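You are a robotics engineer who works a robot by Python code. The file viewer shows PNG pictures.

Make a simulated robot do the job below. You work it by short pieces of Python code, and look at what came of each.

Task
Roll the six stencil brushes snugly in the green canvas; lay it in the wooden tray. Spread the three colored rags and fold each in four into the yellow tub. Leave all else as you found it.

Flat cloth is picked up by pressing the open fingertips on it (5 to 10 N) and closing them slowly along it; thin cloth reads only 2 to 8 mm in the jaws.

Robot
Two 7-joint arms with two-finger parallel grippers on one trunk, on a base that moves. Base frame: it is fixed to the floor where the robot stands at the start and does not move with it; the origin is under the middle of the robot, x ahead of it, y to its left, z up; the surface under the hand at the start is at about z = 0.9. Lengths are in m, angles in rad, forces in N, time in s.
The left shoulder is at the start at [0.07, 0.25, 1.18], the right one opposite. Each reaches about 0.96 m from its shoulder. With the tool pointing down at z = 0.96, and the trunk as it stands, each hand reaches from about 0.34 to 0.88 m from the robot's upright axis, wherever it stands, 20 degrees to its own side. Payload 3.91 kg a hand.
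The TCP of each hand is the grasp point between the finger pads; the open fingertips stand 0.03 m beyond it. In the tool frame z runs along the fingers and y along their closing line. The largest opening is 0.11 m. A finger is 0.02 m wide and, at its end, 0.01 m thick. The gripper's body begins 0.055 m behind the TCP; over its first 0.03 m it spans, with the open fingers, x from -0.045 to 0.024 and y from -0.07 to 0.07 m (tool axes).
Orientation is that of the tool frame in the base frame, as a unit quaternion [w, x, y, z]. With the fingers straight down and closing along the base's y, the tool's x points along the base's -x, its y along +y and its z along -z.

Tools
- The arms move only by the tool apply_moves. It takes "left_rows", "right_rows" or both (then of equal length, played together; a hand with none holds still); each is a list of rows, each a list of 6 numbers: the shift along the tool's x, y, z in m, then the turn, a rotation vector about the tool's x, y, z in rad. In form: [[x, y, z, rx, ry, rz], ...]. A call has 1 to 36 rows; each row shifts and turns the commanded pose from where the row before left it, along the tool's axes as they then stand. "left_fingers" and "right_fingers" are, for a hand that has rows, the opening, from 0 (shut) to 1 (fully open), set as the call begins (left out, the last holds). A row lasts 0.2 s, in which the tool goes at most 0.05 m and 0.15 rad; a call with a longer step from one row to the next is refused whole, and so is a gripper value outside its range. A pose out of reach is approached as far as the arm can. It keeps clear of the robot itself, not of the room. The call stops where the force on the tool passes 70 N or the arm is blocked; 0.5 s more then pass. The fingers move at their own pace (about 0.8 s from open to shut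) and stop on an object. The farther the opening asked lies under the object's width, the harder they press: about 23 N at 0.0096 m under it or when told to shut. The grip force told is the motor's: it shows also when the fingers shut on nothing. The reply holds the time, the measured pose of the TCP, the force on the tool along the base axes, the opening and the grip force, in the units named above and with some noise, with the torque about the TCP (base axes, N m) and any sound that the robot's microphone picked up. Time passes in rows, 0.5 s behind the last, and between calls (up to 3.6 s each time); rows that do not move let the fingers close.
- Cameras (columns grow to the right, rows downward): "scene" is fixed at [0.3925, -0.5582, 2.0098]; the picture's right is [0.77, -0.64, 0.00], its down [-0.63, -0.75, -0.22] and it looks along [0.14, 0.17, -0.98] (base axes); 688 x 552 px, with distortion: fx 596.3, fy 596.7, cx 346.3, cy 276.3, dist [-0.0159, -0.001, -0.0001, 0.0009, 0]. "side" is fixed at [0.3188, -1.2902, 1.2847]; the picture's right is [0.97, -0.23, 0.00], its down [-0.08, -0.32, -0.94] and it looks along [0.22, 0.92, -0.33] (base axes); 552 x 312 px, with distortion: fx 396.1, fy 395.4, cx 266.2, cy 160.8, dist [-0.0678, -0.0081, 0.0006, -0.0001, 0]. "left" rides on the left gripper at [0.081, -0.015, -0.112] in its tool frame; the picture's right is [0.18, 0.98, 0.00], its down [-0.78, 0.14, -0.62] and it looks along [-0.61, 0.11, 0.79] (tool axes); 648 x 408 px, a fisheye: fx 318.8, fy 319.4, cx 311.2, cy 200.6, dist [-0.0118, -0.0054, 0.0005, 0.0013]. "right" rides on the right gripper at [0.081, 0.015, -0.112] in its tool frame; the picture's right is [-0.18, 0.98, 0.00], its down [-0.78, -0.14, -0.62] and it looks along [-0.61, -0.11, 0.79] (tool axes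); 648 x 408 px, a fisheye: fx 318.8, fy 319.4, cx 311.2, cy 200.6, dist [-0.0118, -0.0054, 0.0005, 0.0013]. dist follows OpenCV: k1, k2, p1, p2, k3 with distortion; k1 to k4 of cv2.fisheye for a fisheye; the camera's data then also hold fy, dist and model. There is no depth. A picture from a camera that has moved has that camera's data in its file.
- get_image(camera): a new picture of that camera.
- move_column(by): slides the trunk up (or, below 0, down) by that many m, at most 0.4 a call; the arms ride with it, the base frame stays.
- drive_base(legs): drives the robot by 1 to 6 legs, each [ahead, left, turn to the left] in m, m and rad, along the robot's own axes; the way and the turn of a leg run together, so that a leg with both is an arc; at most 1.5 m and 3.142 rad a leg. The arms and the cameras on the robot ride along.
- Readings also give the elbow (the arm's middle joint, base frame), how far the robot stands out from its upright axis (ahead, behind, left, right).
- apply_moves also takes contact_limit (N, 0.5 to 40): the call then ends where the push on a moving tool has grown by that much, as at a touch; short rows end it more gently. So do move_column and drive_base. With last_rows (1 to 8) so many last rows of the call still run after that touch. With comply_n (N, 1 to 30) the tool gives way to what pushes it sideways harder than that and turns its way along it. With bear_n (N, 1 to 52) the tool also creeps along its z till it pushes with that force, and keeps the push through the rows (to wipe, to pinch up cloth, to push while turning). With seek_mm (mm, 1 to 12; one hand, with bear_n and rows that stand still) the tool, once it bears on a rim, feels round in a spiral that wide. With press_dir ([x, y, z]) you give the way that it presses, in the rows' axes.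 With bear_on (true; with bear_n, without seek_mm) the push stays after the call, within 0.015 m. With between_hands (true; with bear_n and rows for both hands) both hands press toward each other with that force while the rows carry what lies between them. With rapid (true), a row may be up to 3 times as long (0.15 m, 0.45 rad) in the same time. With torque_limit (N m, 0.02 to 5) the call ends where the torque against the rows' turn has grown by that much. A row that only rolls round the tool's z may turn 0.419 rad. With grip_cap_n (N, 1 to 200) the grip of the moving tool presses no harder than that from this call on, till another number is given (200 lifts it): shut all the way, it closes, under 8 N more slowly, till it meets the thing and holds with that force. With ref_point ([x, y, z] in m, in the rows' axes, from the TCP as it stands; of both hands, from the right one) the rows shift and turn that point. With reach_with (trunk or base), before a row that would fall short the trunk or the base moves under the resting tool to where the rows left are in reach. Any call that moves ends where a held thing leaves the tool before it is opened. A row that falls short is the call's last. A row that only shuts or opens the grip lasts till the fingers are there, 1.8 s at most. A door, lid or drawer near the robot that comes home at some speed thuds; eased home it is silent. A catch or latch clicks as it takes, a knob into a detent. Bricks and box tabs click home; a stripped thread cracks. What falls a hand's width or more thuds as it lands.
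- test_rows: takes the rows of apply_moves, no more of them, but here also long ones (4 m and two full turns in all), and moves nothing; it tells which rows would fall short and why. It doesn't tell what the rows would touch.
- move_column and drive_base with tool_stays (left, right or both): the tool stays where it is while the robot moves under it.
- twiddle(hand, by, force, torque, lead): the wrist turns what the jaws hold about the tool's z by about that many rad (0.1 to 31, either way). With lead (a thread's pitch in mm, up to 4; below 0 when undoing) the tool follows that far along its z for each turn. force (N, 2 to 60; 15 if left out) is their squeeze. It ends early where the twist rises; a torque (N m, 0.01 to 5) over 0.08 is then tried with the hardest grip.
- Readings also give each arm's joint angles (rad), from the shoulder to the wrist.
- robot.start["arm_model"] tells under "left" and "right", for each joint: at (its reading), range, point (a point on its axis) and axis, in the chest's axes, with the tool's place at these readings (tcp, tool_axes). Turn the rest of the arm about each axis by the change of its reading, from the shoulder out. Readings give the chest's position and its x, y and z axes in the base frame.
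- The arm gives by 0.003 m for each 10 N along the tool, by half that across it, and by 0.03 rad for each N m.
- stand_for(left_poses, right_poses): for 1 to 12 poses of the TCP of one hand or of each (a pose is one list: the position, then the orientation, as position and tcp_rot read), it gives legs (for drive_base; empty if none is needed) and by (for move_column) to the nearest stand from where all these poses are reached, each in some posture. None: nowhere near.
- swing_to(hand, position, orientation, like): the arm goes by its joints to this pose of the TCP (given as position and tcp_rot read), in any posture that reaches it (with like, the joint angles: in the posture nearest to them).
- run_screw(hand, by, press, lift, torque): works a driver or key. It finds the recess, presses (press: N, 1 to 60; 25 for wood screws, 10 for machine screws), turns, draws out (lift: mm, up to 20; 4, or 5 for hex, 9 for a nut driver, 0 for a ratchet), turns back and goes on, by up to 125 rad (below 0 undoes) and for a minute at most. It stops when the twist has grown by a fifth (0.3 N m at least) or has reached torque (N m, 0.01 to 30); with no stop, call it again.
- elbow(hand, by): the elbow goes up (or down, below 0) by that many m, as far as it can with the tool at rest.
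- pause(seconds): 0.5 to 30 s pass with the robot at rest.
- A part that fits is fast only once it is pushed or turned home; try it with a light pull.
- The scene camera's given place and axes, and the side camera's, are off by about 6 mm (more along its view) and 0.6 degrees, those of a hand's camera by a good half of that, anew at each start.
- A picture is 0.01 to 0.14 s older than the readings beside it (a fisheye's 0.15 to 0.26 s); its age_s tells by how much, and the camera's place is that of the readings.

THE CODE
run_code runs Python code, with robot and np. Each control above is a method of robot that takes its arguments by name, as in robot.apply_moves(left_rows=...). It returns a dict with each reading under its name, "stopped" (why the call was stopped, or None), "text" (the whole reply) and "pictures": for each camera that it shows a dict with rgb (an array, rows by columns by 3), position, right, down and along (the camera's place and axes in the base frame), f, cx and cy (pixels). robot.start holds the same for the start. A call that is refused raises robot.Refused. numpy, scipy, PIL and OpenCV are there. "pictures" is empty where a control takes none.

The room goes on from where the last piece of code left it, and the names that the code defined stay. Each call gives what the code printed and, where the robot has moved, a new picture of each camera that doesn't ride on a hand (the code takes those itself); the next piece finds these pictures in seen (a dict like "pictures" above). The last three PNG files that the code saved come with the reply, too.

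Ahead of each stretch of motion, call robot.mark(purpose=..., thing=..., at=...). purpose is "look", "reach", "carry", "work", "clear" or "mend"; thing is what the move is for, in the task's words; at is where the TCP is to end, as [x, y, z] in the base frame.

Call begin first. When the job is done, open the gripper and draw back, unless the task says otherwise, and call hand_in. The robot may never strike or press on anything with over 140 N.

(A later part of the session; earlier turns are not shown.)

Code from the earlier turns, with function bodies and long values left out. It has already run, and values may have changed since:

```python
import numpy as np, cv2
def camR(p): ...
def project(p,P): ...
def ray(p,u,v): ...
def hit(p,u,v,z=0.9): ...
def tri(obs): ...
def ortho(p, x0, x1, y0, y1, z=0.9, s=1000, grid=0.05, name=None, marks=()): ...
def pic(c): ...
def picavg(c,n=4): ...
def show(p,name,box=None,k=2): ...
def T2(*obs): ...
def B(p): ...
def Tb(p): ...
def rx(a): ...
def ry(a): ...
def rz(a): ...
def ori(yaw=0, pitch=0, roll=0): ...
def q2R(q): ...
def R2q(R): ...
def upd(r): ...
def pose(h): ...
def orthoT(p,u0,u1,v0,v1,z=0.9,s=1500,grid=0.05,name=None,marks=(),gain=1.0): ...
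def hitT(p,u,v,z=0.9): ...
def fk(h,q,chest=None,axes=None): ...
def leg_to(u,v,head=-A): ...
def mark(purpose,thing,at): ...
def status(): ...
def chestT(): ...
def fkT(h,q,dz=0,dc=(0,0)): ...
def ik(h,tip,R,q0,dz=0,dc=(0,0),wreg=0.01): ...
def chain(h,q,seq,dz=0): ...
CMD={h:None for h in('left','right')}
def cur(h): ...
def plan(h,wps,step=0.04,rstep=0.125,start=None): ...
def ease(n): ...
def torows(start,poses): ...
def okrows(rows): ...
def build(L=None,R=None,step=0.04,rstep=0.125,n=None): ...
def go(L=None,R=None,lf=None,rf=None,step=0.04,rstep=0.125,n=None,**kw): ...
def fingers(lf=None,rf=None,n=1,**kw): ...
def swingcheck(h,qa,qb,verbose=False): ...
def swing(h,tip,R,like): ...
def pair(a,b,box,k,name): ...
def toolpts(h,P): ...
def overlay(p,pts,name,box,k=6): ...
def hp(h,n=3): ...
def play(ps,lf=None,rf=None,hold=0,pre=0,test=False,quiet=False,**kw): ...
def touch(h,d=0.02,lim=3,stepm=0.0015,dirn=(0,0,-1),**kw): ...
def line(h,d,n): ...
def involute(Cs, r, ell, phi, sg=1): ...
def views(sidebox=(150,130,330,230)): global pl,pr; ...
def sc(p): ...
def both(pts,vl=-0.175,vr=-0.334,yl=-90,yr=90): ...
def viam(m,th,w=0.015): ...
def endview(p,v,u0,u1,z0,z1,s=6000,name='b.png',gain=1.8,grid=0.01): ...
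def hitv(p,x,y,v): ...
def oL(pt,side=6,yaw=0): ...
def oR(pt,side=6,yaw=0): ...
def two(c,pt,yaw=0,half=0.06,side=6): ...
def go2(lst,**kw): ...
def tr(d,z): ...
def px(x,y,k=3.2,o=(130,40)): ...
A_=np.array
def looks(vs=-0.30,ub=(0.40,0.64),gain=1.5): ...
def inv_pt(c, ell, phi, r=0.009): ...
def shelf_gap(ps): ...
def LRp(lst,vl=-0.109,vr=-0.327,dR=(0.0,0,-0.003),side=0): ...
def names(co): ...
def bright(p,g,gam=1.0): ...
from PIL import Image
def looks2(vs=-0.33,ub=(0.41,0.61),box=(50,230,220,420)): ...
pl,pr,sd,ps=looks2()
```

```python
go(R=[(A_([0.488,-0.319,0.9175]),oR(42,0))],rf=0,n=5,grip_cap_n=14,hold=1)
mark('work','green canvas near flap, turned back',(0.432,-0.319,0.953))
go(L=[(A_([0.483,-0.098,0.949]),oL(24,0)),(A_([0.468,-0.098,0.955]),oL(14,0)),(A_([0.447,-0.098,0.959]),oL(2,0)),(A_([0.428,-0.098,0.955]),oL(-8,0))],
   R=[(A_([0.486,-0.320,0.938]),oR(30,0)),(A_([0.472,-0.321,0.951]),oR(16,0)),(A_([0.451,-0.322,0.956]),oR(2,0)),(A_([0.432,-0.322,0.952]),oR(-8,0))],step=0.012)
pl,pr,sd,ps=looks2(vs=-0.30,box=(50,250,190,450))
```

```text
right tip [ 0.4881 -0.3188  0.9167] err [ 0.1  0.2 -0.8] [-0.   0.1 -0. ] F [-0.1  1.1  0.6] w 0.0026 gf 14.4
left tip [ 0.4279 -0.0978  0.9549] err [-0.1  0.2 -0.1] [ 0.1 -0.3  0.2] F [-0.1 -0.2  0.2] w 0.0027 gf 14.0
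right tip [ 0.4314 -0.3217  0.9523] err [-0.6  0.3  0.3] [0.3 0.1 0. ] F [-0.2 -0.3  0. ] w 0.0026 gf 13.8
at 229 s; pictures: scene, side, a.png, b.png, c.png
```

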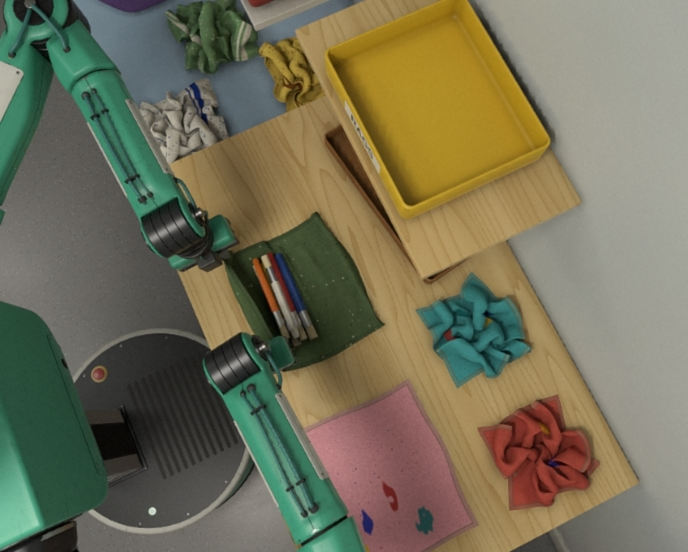

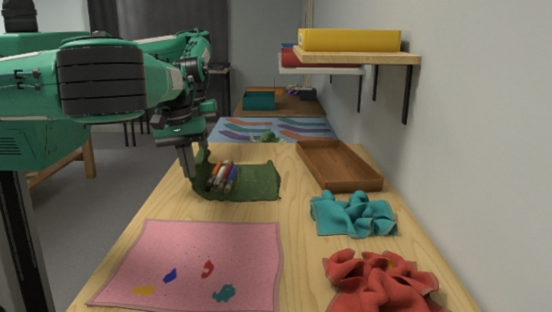

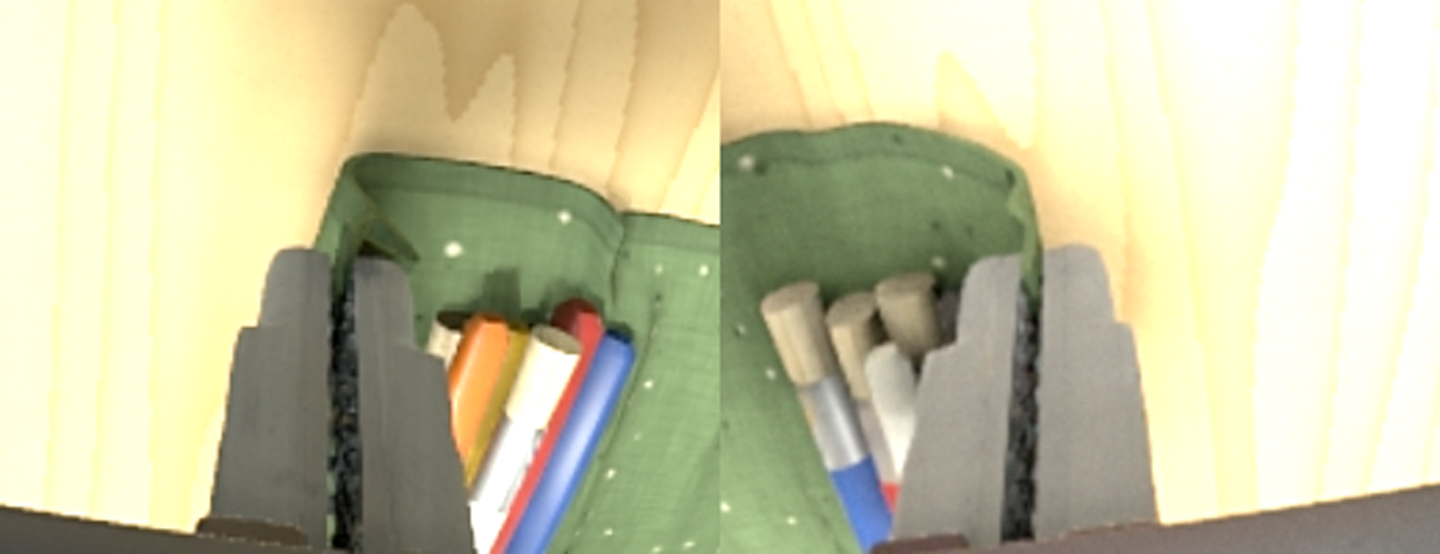

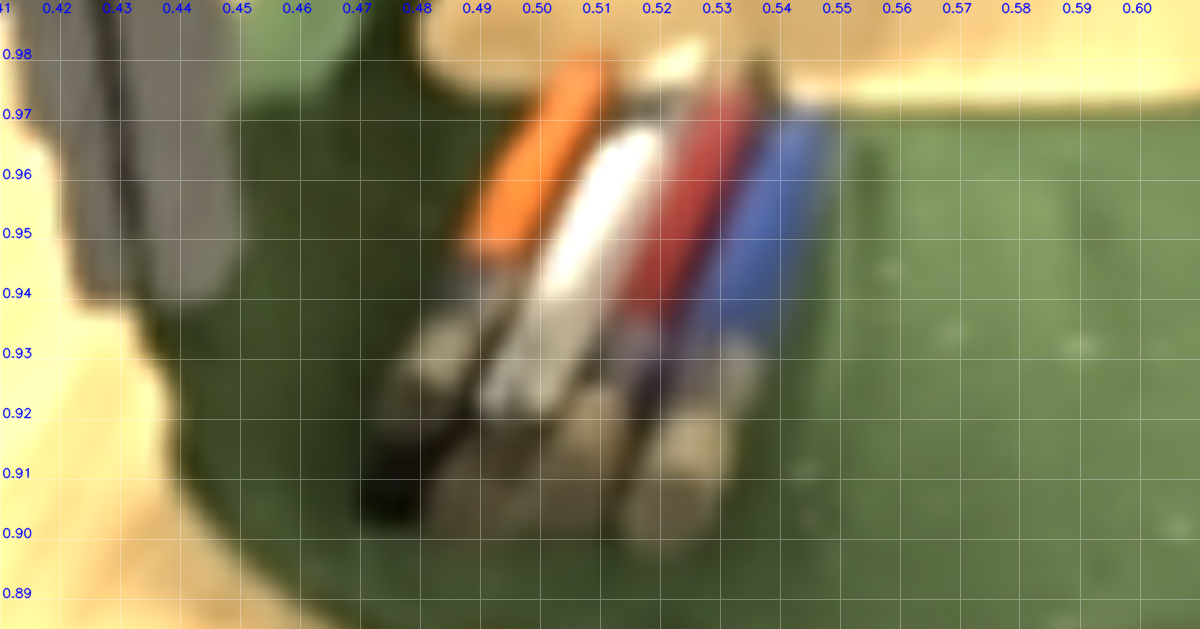

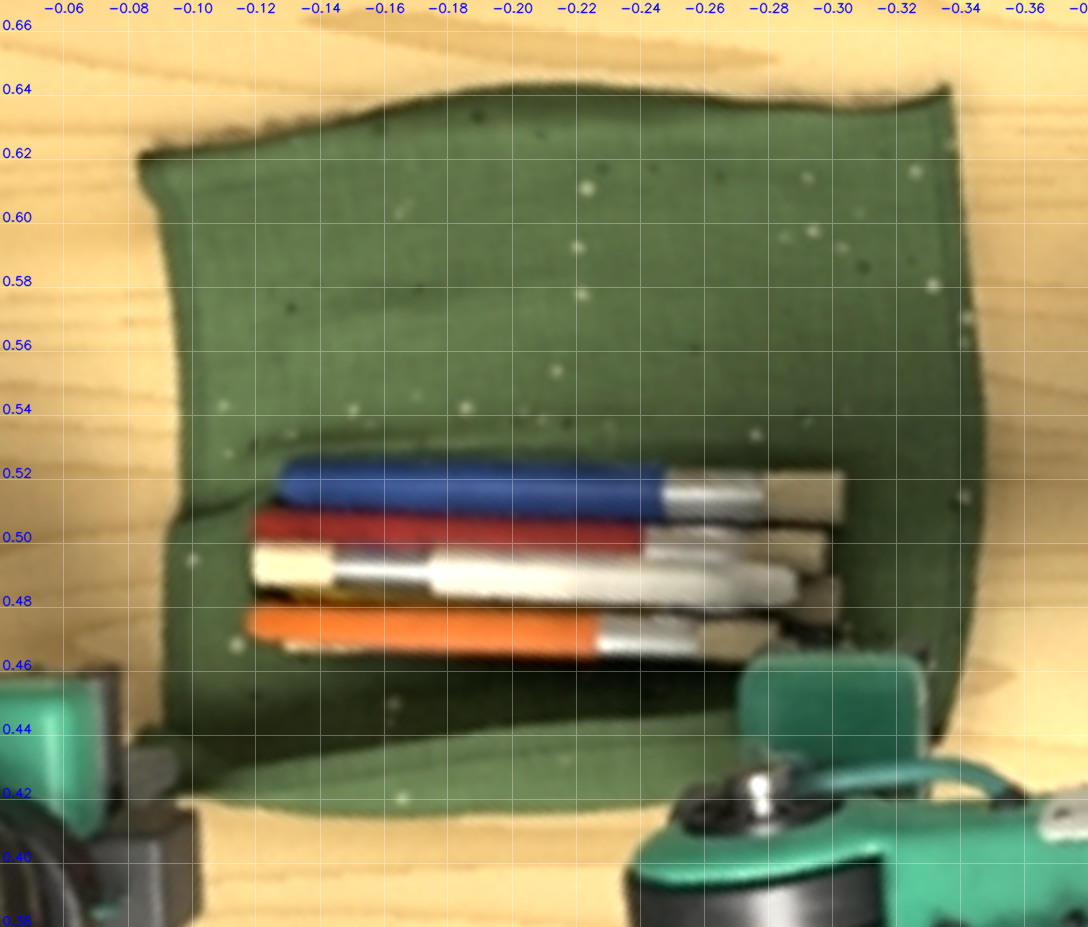

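```python
mark('work','green canvas near flap, laid back',(0.402,-0.322,0.908))
go(L=[(A_([0.410,-0.098,0.941]),oL(-10,3)),(A_([0.400,-0.098,0.925]),oL(-10,6)),(A_([0.397,-0.098,0.914]),oL(-10,8))],
   R=[(A_([0.414,-0.323,0.937]),oR(-10,0)),(A_([0.404,-0.324,0.921]),oR(-10,0)),(A_([0.401,-0.324,0.908]),oR(-10,0))],step=0.015)
mark('reach','blue stencil brush',(0.524,-0.215,0.94))
go(R=[(A_([0.396,-0.324,0.92]),oR(-10,0)),(A_([0.41,-0.315,0.955]),oR(-7,0)),(A_([0.47,-0.26,0.96]),oR(-2,0)),(A_([0.524,-0.215,0.945]),oR(0,0))],rf=0.03,pre=1)
pr=hp('right',6)
orthoT(pr,0.40,0.58,-0.34,-0.10,0.912,4600,0.01,'a.png',gain=1.4)
ps=sc(picavg('scene',4))
orthoT(ps,0.35,0.66,-0.38,-0.04,0.915,3200,0.02,'c.png',gain=1.6)
sd=picavg('side',8)
endview(sd,-0.30,0.38,0.60,0.885,0.99,s=5500,name='b.png')
```

```text
left tip [ 0.3973 -0.0977  0.9137] err [ 0.3  0.3 -0.3] [ 0.1 -0.  -0.4] F [-0.3 -0.1  0.1] w 0.0027 gf 14.2
right tip [ 0.4011 -0.324   0.9075] err [ 0.1  0.  -0.5] [-0.2 -0.4 -0.1] F [-0.   0.5 -0.2] w 0.0026 gf 14.1
right tip [ 0.5241 -0.2152  0.9451] err [ 0.1 -0.2  0.1] [-0.   0.2 -0. ] F [-0.7  0.1 -0.1] w 0.0296 gf 0.1
at 233 s; pictures: scene, side, a.png, c.png, b.png
```

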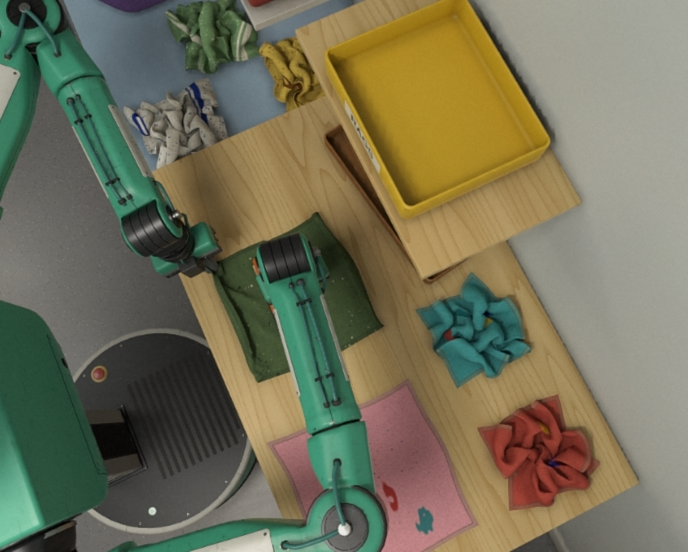

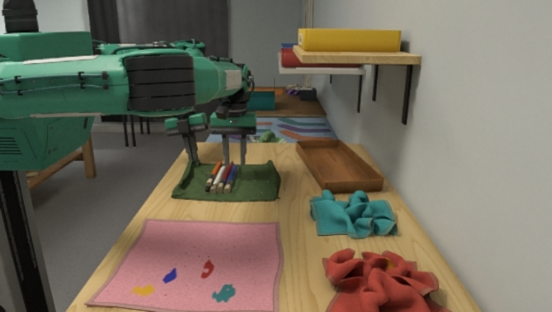

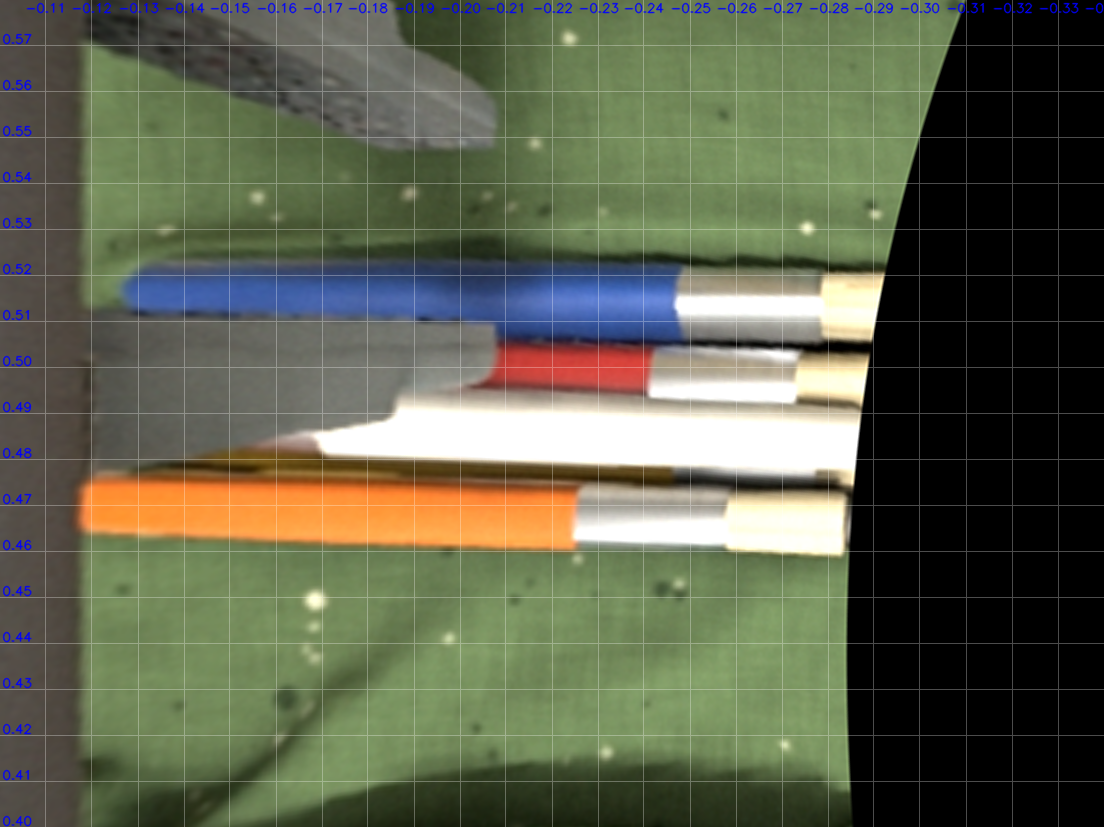

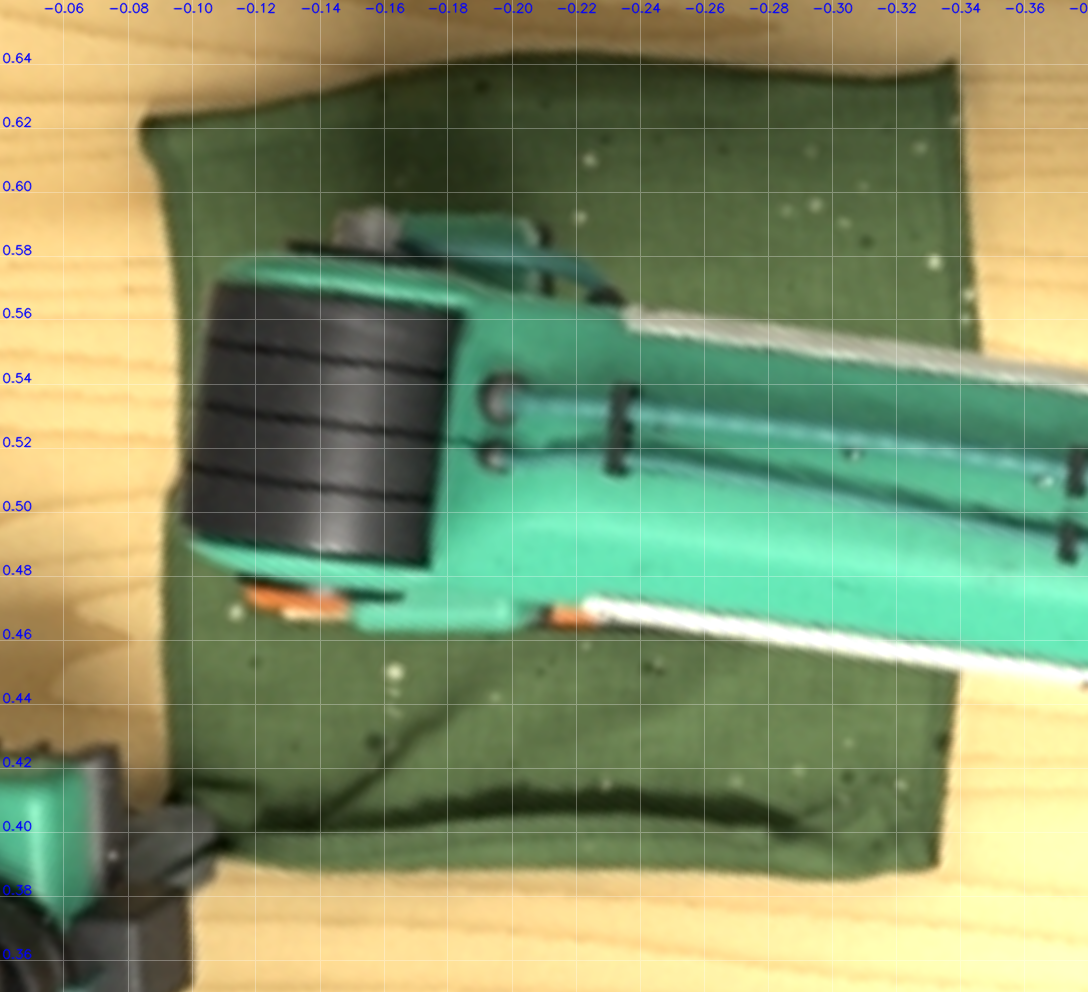

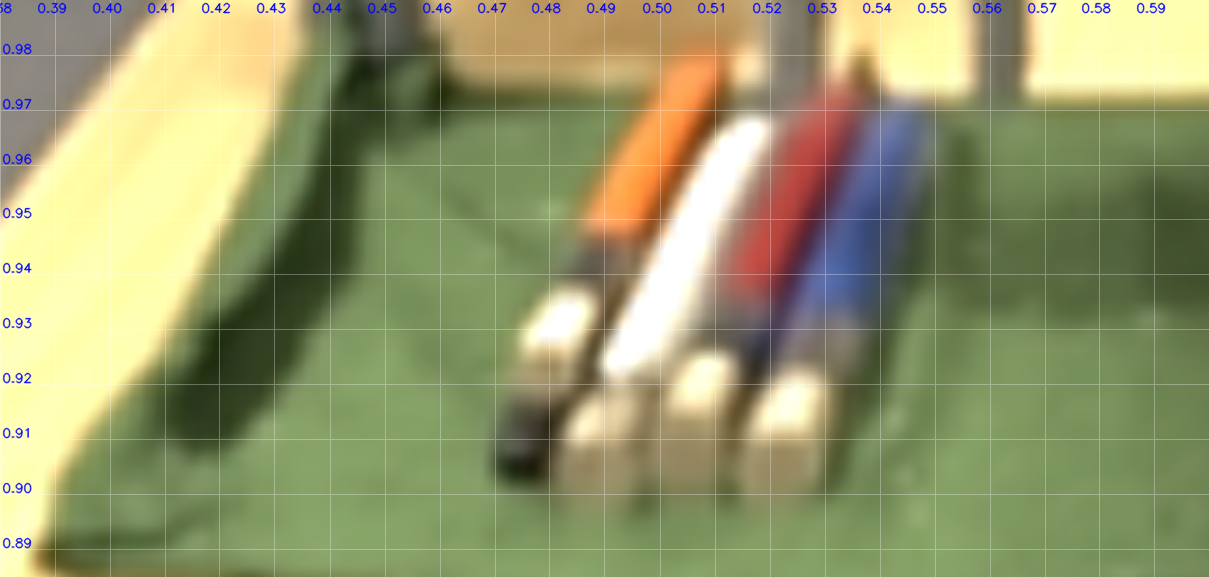

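```python
mark('reach','blue stencil brush',(0.5255,-0.215,0.906))
go(R=[(A_([0.5235,-0.215,0.924]),oR(0,0))],n=3)
go(R=[(A_([0.524,-0.215,0.9175]),oR(0,0)),(A_([0.528,-0.215,0.9157]),oR(0,0)),(A_([0.531,-0.215,0.911]),oR(0,0)),(A_([0.5325,-0.215,0.906]),oR(0,0))],step=0.0035)
pr=hp('right',6)
orthoT(pr,0.44,0.58,-0.34,-0.10,0.912,4600,0.01,'a.png',gain=1.4)
sd=picavg('side',8)
endview(sd,-0.30,0.44,0.60,0.885,0.99,s=6500,name='b.png')
```

```text
right tip [ 0.5243 -0.2146  0.9241] err [0.8 0.4 0.1] [ 0.3  0.2 -0. ] F [-0.5  0.2  0.3] w 0.0296 gf 0.0
right tip [ 0.5317 -0.215   0.9062] err [-0.8 -0.   0.2] [ 0.  -0.2 -0. ] F [-0.4 -0.3  0.2] w 0.0296 gf 0.1
at 236 s; pictures: scene, side, a.png, b.png
```

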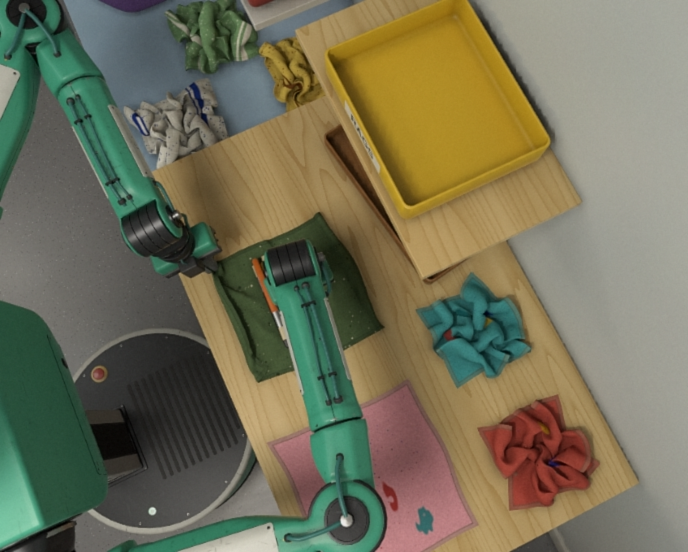

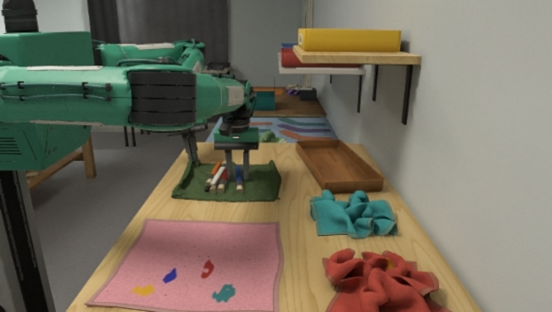

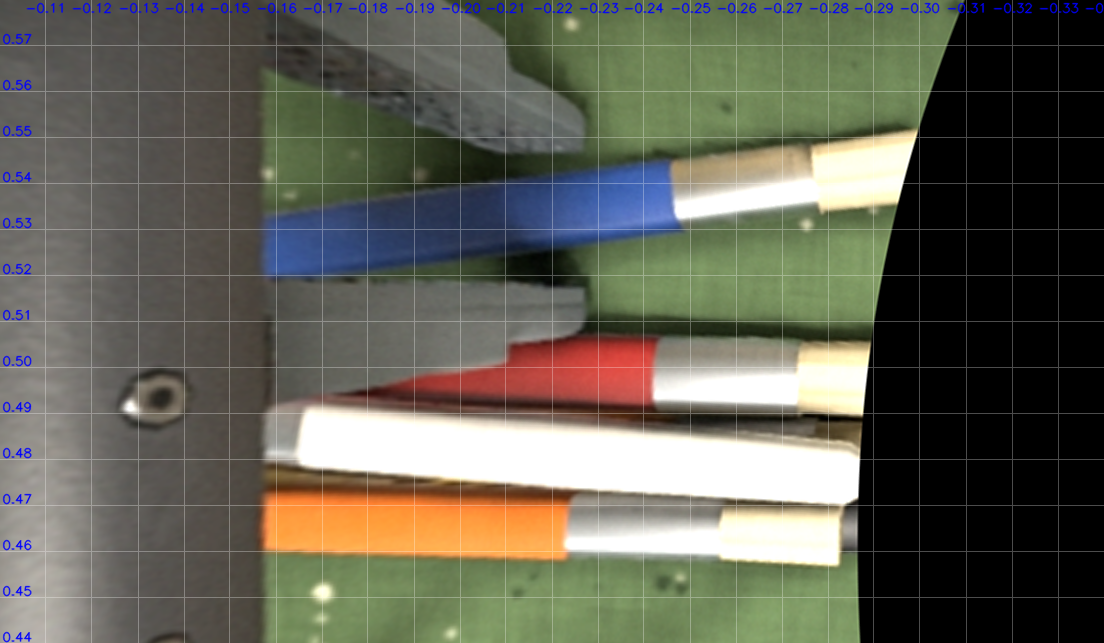

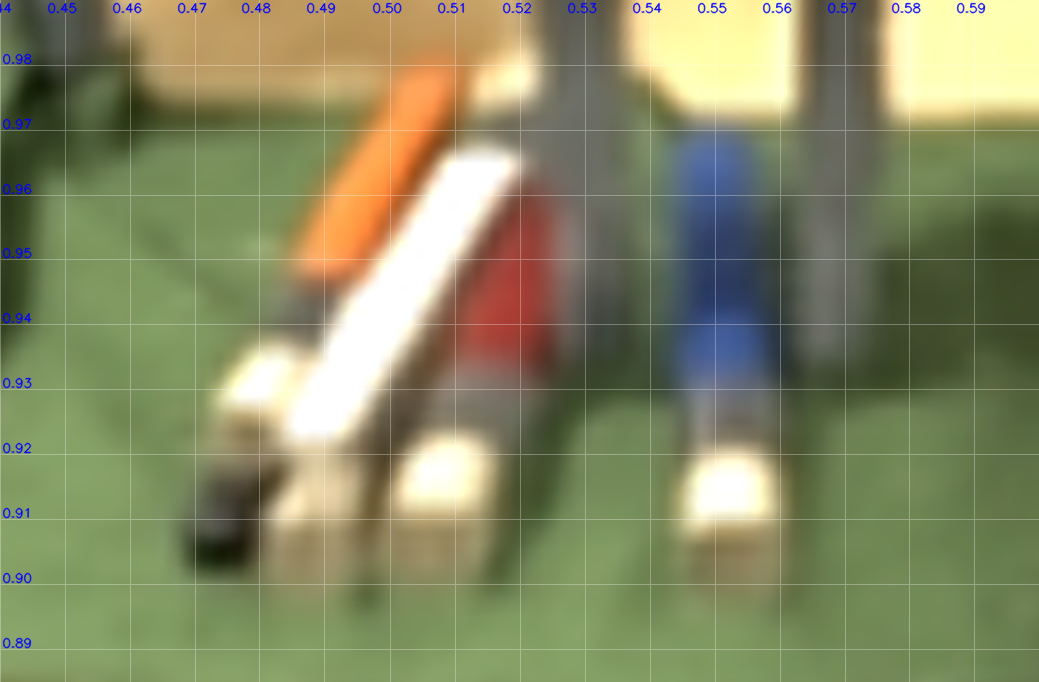

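```python
r=fingers(rf=0,n=2,grip_cap_n=16)
mark('carry','blue stencil brush',(0.479,-0.212,0.931))
go(R=[(A_([0.531,-0.215,0.925]),oR(0,0)),(A_([0.518,-0.214,0.943]),oR(0,0)),(A_([0.497,-0.213,0.946]),oR(0,0))],step=0.015)
pr=hp('right',6)
orthoT(pr,0.44,0.54,-0.31,-0.10,0.922,5500,0.01,'a.png',gain=1.2)
sd=picavg('side',8)
endview(sd,-0.29,0.44,0.60,0.885,1.0,s=6500,name='b.png')
pl=hp('left',6)
show(bright(pl,1.6,0.8),'c.png',(300,80,480,260),5)
```

```text
right tip [ 0.5324 -0.2156  0.9063] err [ 0.8 -0.6  0.1] [-0.2  0.1 -0. ] F [-0.5  0.1  0.2] w 0.0154 gf 13.7
right tip [ 0.4969 -0.2131  0.9464] err [-0.1 -0.1  0.4] [ 0.1 -0.4 -0. ] F [-0.3  0.2  0.2] w 0.0154 gf 13.2
at 239 s; pictures: scene, side, a.png, b.png, c.png
```

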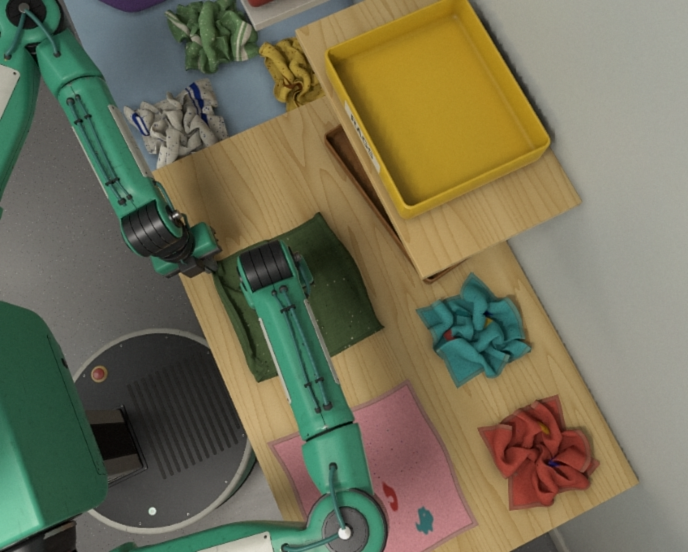

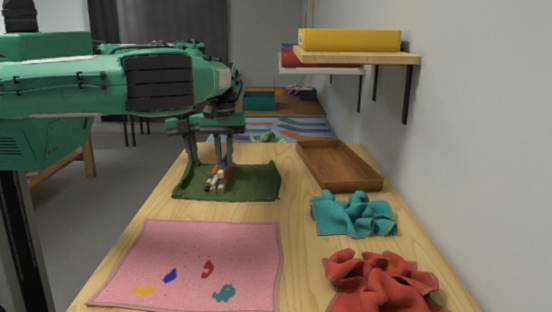

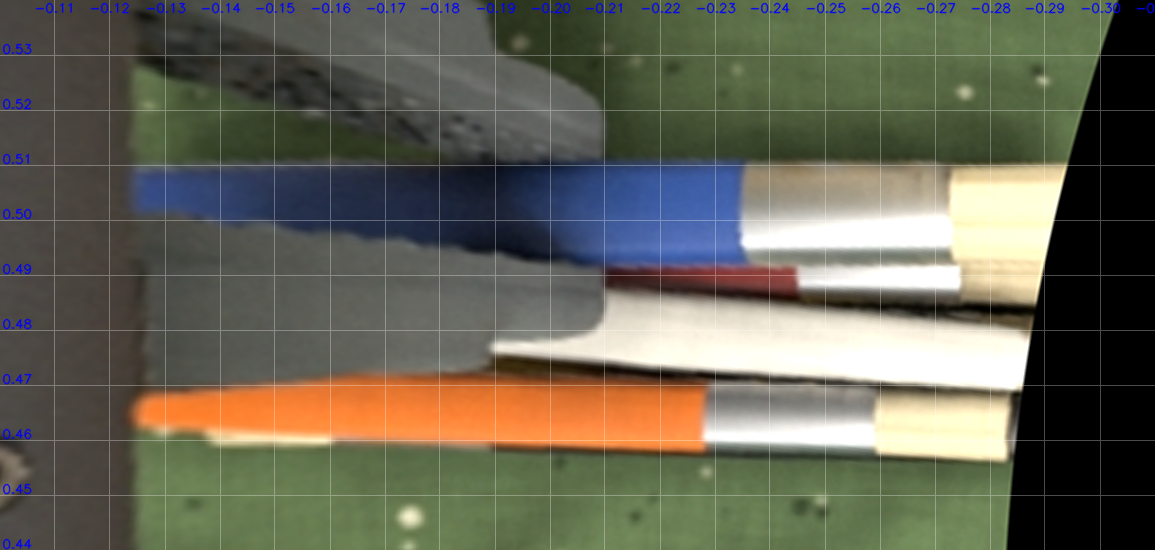

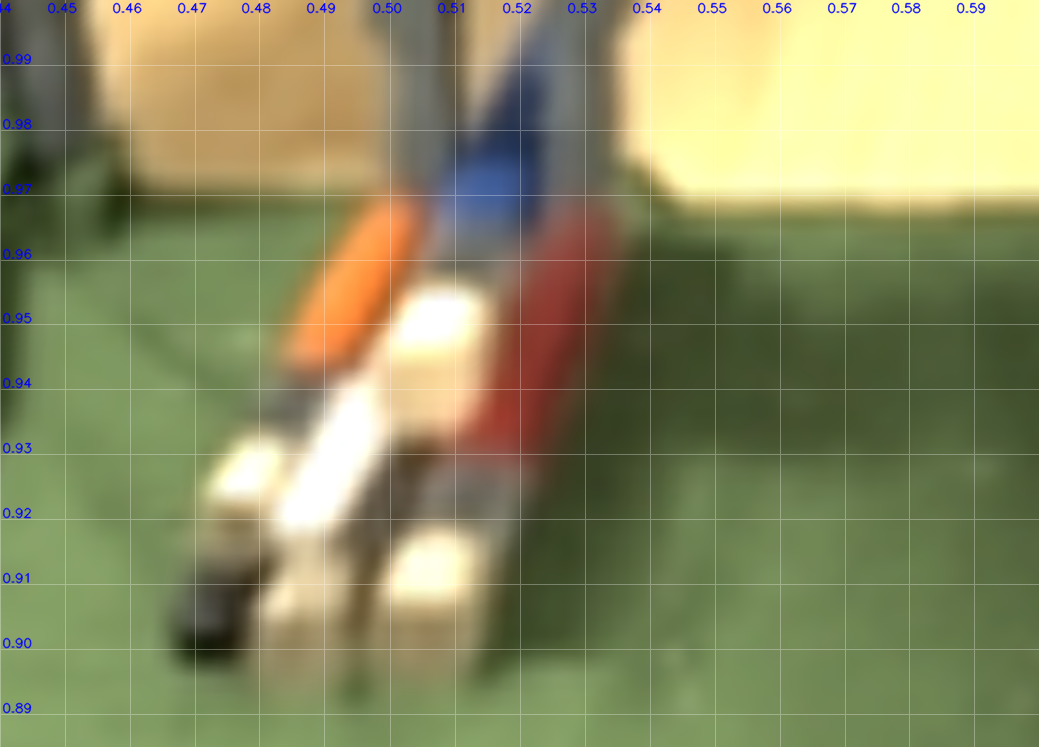

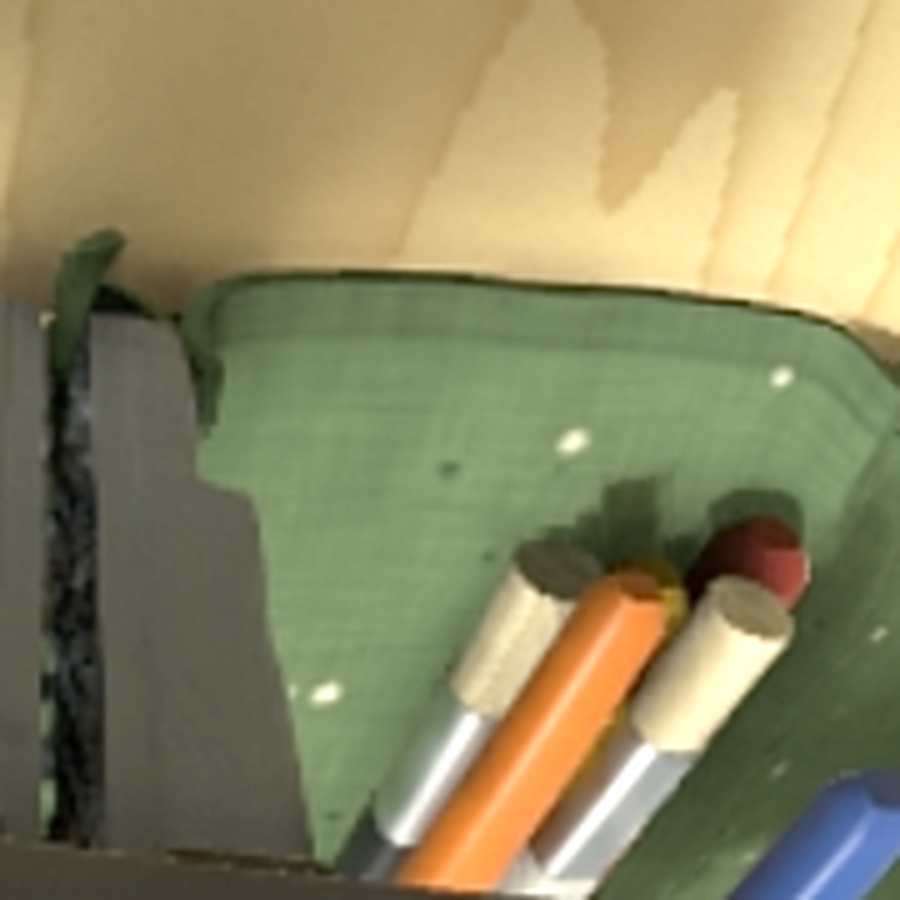

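```python
print(np.round(oR(0,0,-3)[:,0],3))
go(R=[(A_([0.479,-0.211,0.944]),oR(0,0,-2.5)),(A_([0.4745,-0.211,0.938]),oR(0,0,-3)),(A_([0.4745,-0.211,0.9322]),oR(0,0,-3))],step=0.005,hold=1)
sd=picavg('side',8)
endview(sd,-0.29,0.44,0.60,0.885,1.0,s=6500,name='b.png')
pl=hp('left',6)
show(bright(pl,1.6,0.8),'c.png',(300,80,480,260),5)
pr=hp('right',6)
orthoT(pr,0.44,0.54,-0.31,-0.10,0.925,5500,0.01,'a.png',gain=1.2)
```

```text
[-0.052 -0.999  0.   ]
right tip [ 0.4744 -0.2108  0.9322] err [-0.1  0.2  0. ] [0.1 0.1 0.4] F [-0.7  0.1  0.1] w 0.0154 gf 13.8
at 241 s; pictures: scene, side, b.png, c.png, a.png
```

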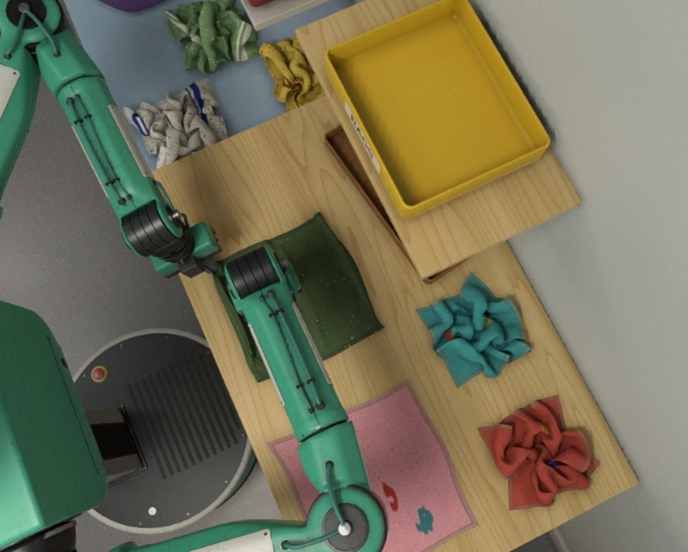

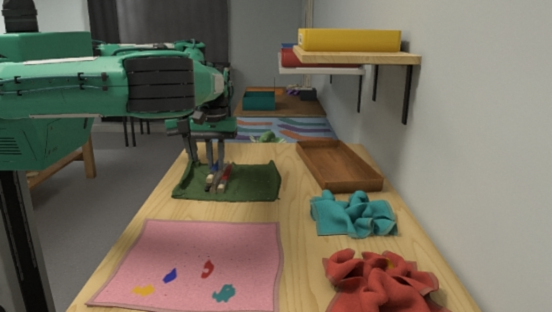

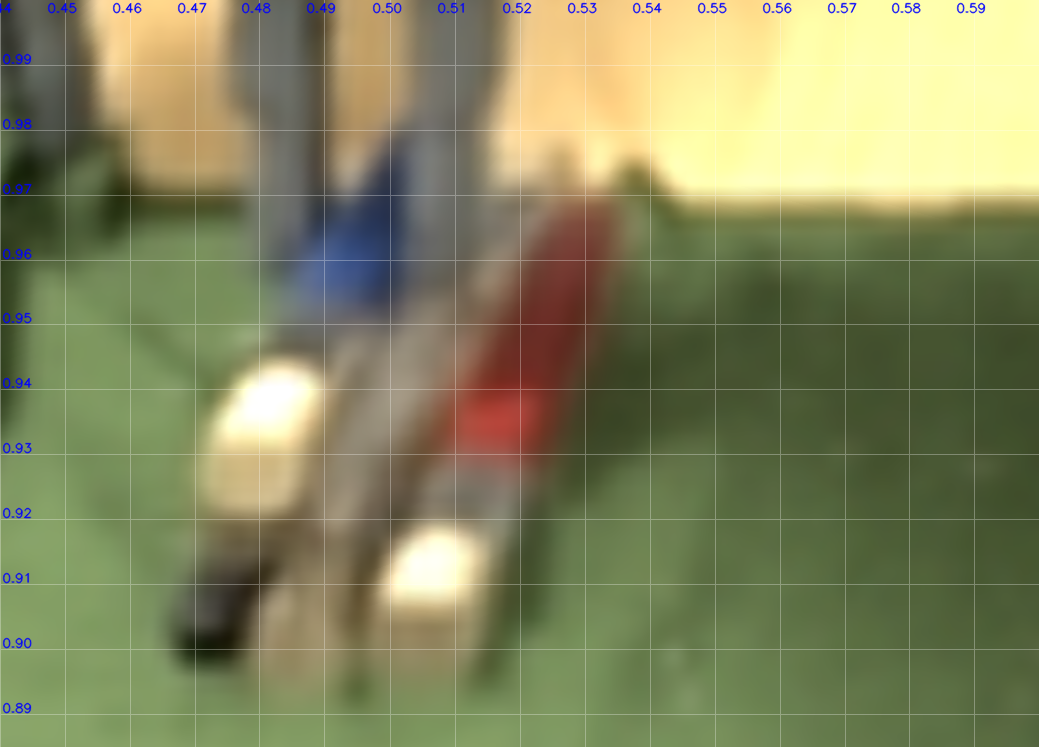

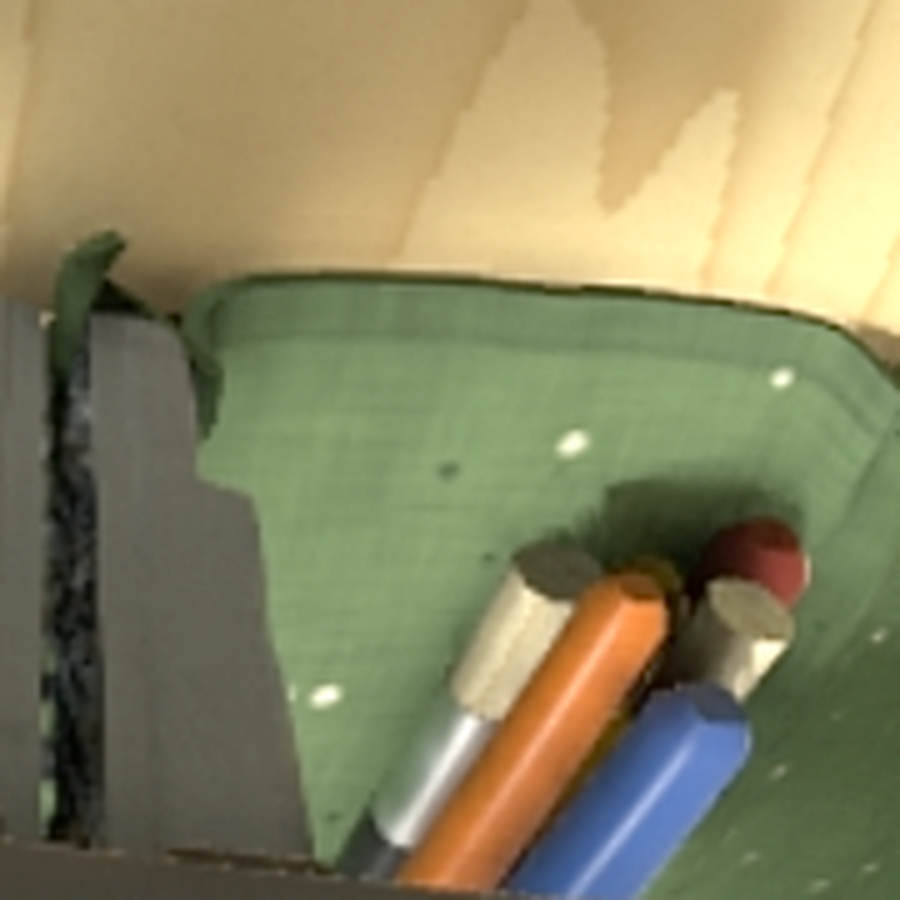

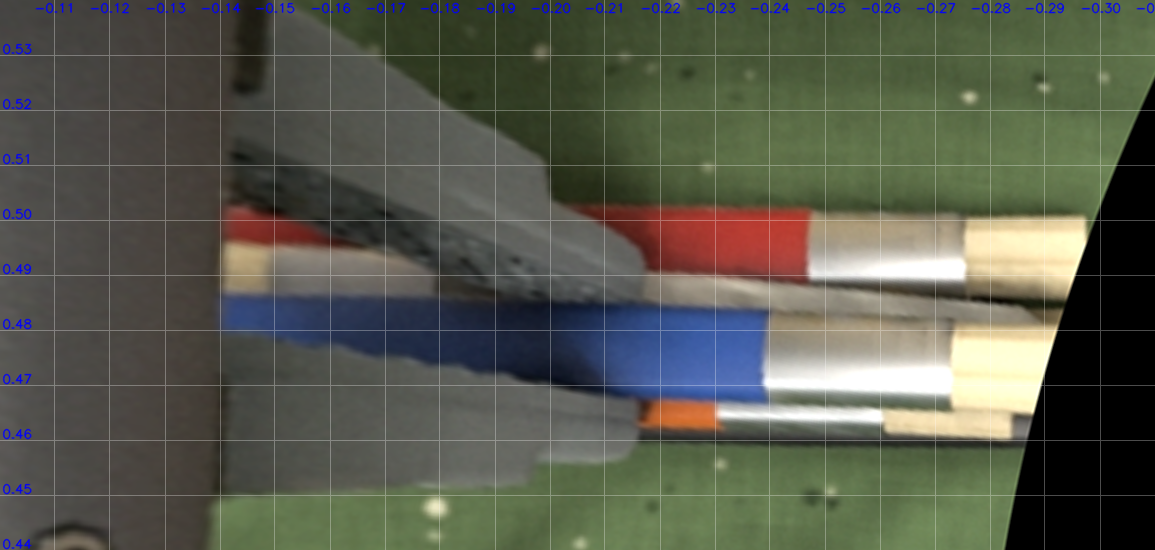

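```python
go(R=[(A_([0.4748,-0.211,0.9310]),oR(0,0,-3))],n=1,hold=1)
mark('clear','blue stencil brush',(0.47,-0.22,0.955))
go(R=[(A_([0.4748,-0.211,0.952]),oR(0,0,-3))],rf=0.022,pre=2,n=3)
mark('reach','green canvas near flap, right corner',(0.398,-0.318,0.925))
go(R=[(A_([0.445,-0.27,0.958]),oR(0,0,-1)),(A_([0.405,-0.312,0.945]),oR(0,0)),(A_([0.399,-0.318,0.927]),oR(0,0))],rf=0.03)
pr=hp('right',6)
orthoT(pr,0.36,0.52,-0.37,-0.20,0.903,6000,0.01,'a.png',gain=1.3)
ps=sc(picavg('scene',4))
orthoT(ps,0.35,0.66,-0.38,-0.04,0.915,3200,0.02,'c.png',gain=1.6)
sd=picavg('side',8)
endview(sd,-0.30,0.37,0.57,0.875,0.99,s=6000,name='b.png')
```

```text
right tip [ 0.4752 -0.2107  0.9311] err [0.4 0.3 0.1] [ 0.1  0.2 -0.2] F [-0.6  0.5  0. ] w 0.0154 gf 13.7
right tip [ 0.4743 -0.211   0.9523] err [-0.5  0.   0.3] [-0.2 -0.3 -0.1] F [-0.5 -0.2  0.1] w 0.0224 gf 0.0
right tip [ 0.3981 -0.3192  0.927 ] err [-0.9 -1.2  0. ] [-0.1  0.1 -0.3] F [-0.3  0.   0.4] w 0.0304 gf 0.1
at 244 s; pictures: scene, side, a.png, c.png, b.png
```

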